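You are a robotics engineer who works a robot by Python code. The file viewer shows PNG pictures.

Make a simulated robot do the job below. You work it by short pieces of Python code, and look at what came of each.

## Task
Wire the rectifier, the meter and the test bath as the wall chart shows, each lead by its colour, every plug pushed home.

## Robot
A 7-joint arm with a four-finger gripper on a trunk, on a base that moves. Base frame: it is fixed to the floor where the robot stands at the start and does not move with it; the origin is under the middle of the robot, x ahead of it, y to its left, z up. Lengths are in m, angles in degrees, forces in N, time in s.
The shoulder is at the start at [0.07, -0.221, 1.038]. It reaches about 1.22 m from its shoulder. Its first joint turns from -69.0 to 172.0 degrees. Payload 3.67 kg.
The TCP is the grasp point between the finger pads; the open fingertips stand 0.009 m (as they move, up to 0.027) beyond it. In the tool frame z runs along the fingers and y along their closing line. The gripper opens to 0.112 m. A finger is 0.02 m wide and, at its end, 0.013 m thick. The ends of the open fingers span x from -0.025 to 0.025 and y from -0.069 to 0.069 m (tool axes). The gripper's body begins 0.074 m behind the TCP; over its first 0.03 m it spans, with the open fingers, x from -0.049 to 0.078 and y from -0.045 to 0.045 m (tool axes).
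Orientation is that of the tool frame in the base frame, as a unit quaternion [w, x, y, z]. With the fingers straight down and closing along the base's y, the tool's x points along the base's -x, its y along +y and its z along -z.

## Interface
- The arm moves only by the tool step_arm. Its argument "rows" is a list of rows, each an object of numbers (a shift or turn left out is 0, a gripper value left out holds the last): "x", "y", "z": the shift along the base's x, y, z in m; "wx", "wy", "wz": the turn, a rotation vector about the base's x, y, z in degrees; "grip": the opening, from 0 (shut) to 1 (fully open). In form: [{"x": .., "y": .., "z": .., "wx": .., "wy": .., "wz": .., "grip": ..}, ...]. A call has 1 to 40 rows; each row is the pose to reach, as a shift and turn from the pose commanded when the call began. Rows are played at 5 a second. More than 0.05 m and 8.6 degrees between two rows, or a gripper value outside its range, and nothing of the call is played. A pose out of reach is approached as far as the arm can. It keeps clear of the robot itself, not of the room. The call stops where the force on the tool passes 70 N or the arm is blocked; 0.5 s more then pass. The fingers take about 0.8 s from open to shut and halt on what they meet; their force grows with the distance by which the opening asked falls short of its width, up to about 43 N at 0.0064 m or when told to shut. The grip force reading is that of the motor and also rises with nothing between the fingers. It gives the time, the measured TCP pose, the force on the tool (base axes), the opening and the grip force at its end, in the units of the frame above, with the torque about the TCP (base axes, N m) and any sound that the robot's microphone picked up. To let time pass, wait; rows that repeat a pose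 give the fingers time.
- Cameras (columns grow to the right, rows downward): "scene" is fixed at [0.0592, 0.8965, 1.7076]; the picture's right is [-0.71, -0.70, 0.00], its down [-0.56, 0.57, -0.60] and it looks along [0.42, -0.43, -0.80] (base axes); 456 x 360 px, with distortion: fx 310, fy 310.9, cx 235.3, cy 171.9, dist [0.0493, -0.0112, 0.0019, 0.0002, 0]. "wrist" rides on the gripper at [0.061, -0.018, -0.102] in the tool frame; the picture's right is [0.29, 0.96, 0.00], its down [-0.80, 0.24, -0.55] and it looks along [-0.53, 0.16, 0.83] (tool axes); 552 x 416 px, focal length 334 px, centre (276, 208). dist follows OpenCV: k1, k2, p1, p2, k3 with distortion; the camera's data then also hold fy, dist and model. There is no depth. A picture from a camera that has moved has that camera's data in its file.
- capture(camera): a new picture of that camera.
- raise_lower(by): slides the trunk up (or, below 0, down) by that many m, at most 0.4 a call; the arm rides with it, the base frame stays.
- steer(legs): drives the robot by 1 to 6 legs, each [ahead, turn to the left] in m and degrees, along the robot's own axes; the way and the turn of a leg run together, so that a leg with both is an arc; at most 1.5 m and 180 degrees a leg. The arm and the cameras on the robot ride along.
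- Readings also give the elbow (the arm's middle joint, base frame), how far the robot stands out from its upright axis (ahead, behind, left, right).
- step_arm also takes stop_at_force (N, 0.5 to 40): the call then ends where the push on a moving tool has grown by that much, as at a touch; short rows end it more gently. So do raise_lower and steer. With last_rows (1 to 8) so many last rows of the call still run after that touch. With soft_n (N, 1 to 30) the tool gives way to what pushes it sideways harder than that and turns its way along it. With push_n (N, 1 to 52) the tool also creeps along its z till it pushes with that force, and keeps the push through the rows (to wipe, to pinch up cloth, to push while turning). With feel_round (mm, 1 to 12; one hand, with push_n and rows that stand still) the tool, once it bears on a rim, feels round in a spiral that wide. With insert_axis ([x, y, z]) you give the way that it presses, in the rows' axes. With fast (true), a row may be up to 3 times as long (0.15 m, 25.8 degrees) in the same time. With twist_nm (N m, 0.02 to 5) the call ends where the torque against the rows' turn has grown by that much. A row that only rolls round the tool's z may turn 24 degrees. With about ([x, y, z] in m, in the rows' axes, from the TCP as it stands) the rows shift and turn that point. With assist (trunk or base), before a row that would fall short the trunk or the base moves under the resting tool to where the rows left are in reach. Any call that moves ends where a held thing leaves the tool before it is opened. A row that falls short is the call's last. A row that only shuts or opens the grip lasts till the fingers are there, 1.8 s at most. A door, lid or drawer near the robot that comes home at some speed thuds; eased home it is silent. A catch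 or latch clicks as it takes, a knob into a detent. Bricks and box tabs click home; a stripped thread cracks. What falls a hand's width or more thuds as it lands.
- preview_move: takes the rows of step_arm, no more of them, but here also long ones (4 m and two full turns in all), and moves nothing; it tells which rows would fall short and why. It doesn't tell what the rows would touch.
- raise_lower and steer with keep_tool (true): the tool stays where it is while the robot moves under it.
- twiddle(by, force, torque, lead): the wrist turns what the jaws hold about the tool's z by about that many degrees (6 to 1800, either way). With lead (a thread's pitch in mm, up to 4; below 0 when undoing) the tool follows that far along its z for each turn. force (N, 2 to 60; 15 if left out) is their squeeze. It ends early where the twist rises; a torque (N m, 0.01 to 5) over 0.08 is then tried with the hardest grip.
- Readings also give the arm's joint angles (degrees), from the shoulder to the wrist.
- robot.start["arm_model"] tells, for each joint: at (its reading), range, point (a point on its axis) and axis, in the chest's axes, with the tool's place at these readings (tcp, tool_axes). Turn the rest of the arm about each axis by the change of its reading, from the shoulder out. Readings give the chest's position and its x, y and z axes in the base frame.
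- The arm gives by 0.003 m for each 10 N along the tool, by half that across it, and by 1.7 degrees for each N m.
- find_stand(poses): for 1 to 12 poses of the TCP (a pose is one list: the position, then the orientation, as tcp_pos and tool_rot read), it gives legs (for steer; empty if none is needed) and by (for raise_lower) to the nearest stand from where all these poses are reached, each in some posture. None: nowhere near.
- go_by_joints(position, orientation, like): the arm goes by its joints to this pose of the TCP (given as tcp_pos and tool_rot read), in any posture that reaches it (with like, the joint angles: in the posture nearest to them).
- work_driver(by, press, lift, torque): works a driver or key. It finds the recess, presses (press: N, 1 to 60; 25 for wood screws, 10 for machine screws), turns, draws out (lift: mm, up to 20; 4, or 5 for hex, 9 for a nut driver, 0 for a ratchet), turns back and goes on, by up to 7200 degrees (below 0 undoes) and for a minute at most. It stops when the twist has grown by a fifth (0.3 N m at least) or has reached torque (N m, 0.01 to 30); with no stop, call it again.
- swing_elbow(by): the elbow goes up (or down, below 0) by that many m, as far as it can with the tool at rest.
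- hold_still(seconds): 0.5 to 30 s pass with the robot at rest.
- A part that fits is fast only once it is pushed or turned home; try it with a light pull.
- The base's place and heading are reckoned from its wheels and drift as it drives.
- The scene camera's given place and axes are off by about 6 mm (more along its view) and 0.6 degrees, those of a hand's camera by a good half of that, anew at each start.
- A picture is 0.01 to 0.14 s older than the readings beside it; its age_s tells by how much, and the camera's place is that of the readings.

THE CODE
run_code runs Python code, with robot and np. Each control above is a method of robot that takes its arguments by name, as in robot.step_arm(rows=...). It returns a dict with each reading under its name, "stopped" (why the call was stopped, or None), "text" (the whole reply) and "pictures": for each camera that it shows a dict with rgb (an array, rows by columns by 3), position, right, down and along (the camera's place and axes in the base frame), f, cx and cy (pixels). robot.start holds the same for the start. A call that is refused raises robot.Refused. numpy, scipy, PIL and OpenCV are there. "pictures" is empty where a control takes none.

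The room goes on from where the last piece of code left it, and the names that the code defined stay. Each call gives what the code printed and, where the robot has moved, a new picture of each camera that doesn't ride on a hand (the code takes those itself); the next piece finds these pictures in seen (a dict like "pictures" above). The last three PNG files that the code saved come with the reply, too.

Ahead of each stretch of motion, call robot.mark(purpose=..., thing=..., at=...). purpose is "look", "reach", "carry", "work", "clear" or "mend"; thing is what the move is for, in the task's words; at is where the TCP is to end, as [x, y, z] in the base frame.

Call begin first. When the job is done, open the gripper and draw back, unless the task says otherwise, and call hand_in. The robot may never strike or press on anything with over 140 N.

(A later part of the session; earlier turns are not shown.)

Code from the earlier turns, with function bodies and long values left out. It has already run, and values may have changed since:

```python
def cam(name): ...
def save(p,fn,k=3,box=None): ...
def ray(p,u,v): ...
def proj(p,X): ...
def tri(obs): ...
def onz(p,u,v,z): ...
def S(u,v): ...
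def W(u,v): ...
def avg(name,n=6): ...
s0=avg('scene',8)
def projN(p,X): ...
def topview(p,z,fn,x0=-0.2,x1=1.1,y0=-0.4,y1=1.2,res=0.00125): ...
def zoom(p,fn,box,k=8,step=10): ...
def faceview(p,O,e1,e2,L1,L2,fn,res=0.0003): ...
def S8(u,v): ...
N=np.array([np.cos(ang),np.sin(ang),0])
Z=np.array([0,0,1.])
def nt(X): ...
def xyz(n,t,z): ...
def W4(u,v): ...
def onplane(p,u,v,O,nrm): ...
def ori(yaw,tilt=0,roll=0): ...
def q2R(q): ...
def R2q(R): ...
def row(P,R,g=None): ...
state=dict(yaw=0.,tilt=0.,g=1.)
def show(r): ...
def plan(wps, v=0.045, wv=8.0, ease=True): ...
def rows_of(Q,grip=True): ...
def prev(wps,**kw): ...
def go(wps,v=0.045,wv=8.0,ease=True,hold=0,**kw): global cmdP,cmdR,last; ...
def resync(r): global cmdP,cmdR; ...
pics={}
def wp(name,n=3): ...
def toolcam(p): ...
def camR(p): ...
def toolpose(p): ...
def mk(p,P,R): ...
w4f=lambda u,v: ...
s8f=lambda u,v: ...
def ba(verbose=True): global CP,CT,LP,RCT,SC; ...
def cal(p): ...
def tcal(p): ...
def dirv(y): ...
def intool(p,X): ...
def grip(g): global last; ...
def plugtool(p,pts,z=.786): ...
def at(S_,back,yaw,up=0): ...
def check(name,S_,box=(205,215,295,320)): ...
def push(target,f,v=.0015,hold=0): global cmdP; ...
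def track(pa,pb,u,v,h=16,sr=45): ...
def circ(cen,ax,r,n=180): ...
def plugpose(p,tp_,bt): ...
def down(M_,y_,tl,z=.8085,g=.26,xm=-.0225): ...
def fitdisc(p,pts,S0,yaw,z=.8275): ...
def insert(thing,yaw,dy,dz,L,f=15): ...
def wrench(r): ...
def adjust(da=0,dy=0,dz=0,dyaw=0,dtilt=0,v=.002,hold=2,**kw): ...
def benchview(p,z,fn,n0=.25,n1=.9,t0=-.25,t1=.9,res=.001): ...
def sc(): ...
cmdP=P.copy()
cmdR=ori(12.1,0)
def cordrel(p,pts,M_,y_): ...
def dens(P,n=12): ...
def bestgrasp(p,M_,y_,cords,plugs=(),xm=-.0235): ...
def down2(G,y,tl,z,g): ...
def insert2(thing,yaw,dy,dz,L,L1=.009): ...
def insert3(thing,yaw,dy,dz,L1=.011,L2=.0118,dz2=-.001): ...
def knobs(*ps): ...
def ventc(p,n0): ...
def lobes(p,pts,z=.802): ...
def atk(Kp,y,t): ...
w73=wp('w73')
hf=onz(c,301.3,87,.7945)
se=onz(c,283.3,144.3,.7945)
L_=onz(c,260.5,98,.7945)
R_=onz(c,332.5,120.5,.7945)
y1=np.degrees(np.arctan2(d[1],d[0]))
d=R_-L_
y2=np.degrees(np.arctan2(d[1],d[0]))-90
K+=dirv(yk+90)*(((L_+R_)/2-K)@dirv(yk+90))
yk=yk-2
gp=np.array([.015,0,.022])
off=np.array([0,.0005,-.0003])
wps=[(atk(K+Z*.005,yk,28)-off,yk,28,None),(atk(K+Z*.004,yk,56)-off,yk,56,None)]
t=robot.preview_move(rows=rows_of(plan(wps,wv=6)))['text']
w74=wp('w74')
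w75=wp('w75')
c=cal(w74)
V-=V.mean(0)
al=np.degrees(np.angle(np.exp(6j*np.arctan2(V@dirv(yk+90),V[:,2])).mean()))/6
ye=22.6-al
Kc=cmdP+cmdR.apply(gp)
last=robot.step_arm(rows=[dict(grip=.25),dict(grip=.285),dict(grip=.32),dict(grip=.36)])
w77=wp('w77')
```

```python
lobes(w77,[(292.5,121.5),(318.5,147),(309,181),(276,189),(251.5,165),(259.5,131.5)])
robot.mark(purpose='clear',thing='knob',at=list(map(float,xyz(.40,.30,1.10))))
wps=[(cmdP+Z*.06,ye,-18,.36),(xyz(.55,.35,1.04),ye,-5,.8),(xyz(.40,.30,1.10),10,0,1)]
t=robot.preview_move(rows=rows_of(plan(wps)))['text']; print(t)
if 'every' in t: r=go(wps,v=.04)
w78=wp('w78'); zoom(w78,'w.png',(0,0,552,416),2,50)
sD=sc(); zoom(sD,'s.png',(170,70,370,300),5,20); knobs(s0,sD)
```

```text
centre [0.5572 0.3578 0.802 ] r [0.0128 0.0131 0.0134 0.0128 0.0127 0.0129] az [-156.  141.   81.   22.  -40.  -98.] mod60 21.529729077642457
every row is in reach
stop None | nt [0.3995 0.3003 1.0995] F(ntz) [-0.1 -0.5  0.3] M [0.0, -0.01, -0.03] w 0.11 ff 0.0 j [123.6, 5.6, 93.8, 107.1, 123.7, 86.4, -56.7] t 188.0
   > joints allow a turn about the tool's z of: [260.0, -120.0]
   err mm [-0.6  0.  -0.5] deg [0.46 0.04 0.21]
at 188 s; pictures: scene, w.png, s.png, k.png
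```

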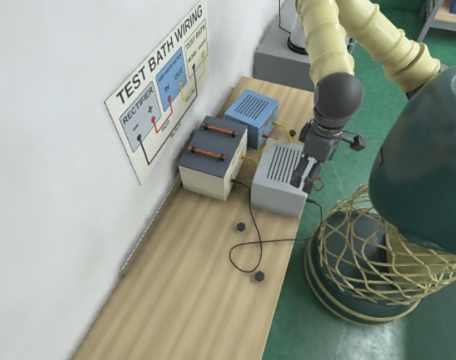

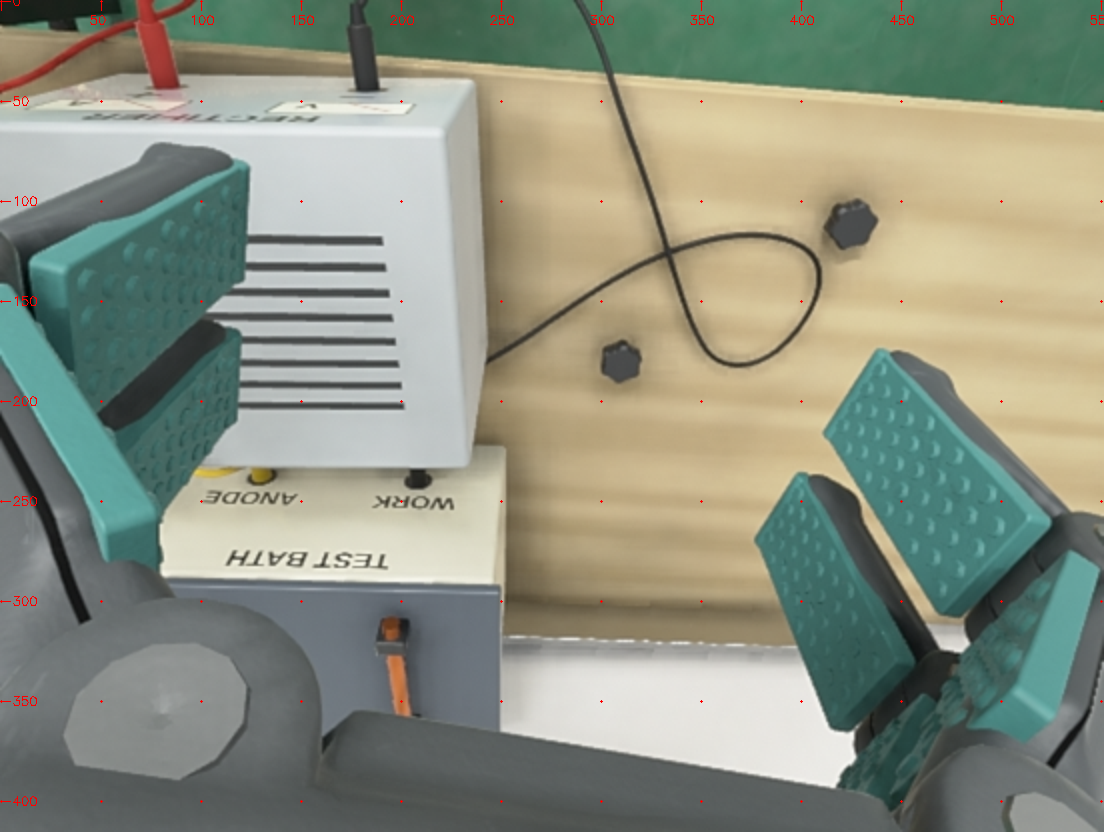

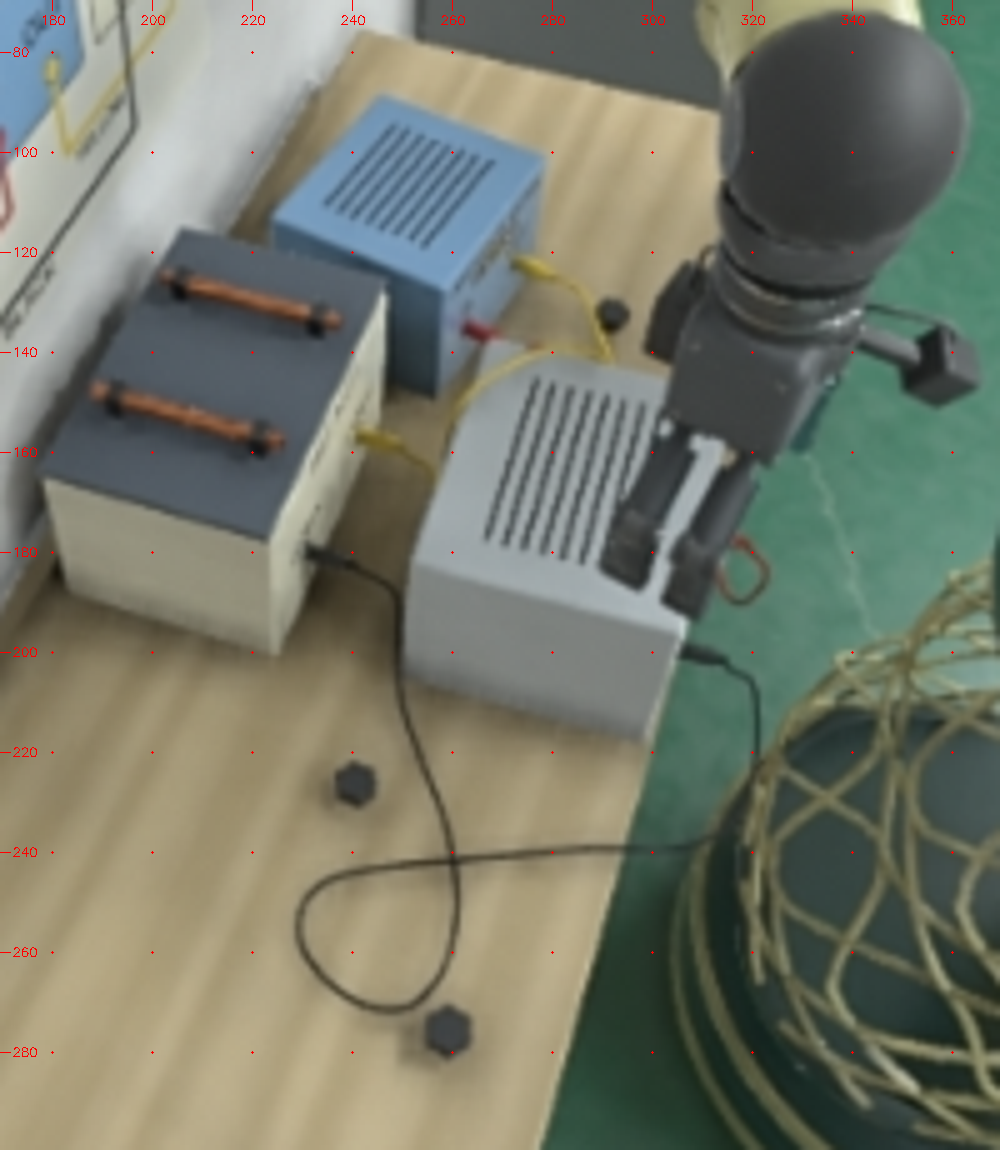

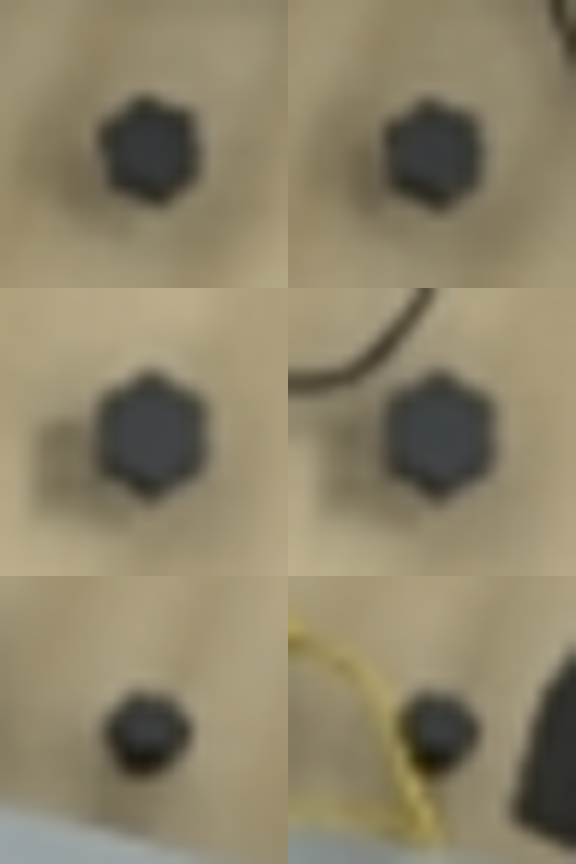

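```python
c=cal(w78)
a=onz(c,201,202.5,.919); b=onz(CP['w0'],*W4(787,633)[1:],.919); print('rectifier back vent end shift',nt(a)-nt(b))
a=onz(c,191,120.3,.919); b=onz(CP['w0'],*W4(735,408)[1:],.919); print('front vent end shift',nt(a)-nt(b))
print('bath shift',nt(onz(c,194,283.5,.9083))-nt(LP['T']))
zoom(w78,'a.png',(50,0,220,70),7,20); zoom(w78,'b.png',(95,215,235,265),8,20)
```

```text
rectifier back vent end shift [-0.0406  0.0041  0.    ]
front vent end shift [-0.0394  0.0025  0.    ]
bath shift [ 0.0064 -0.0002 -0.    ]
at 188 s; pictures: a.png, b.png
```

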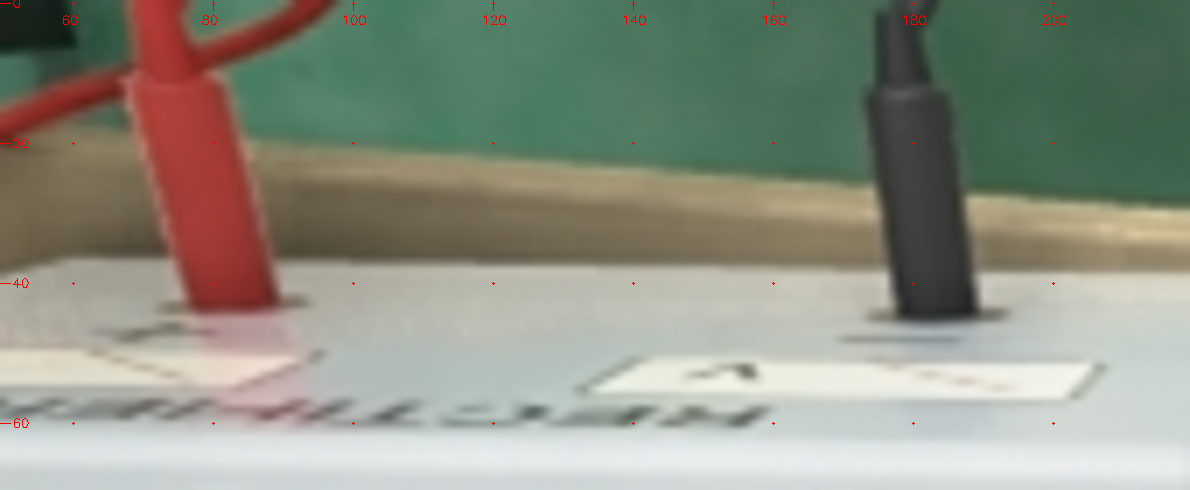

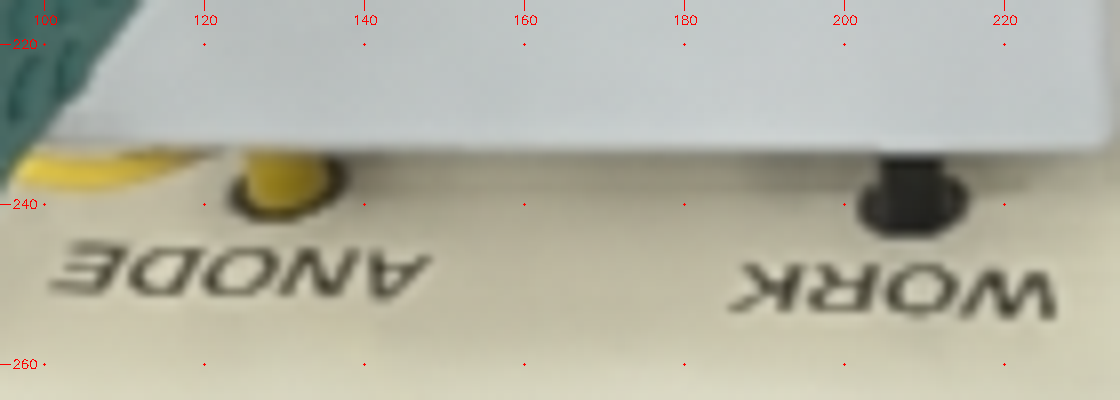

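Request:
hand_in()

```text
Handed in.
```

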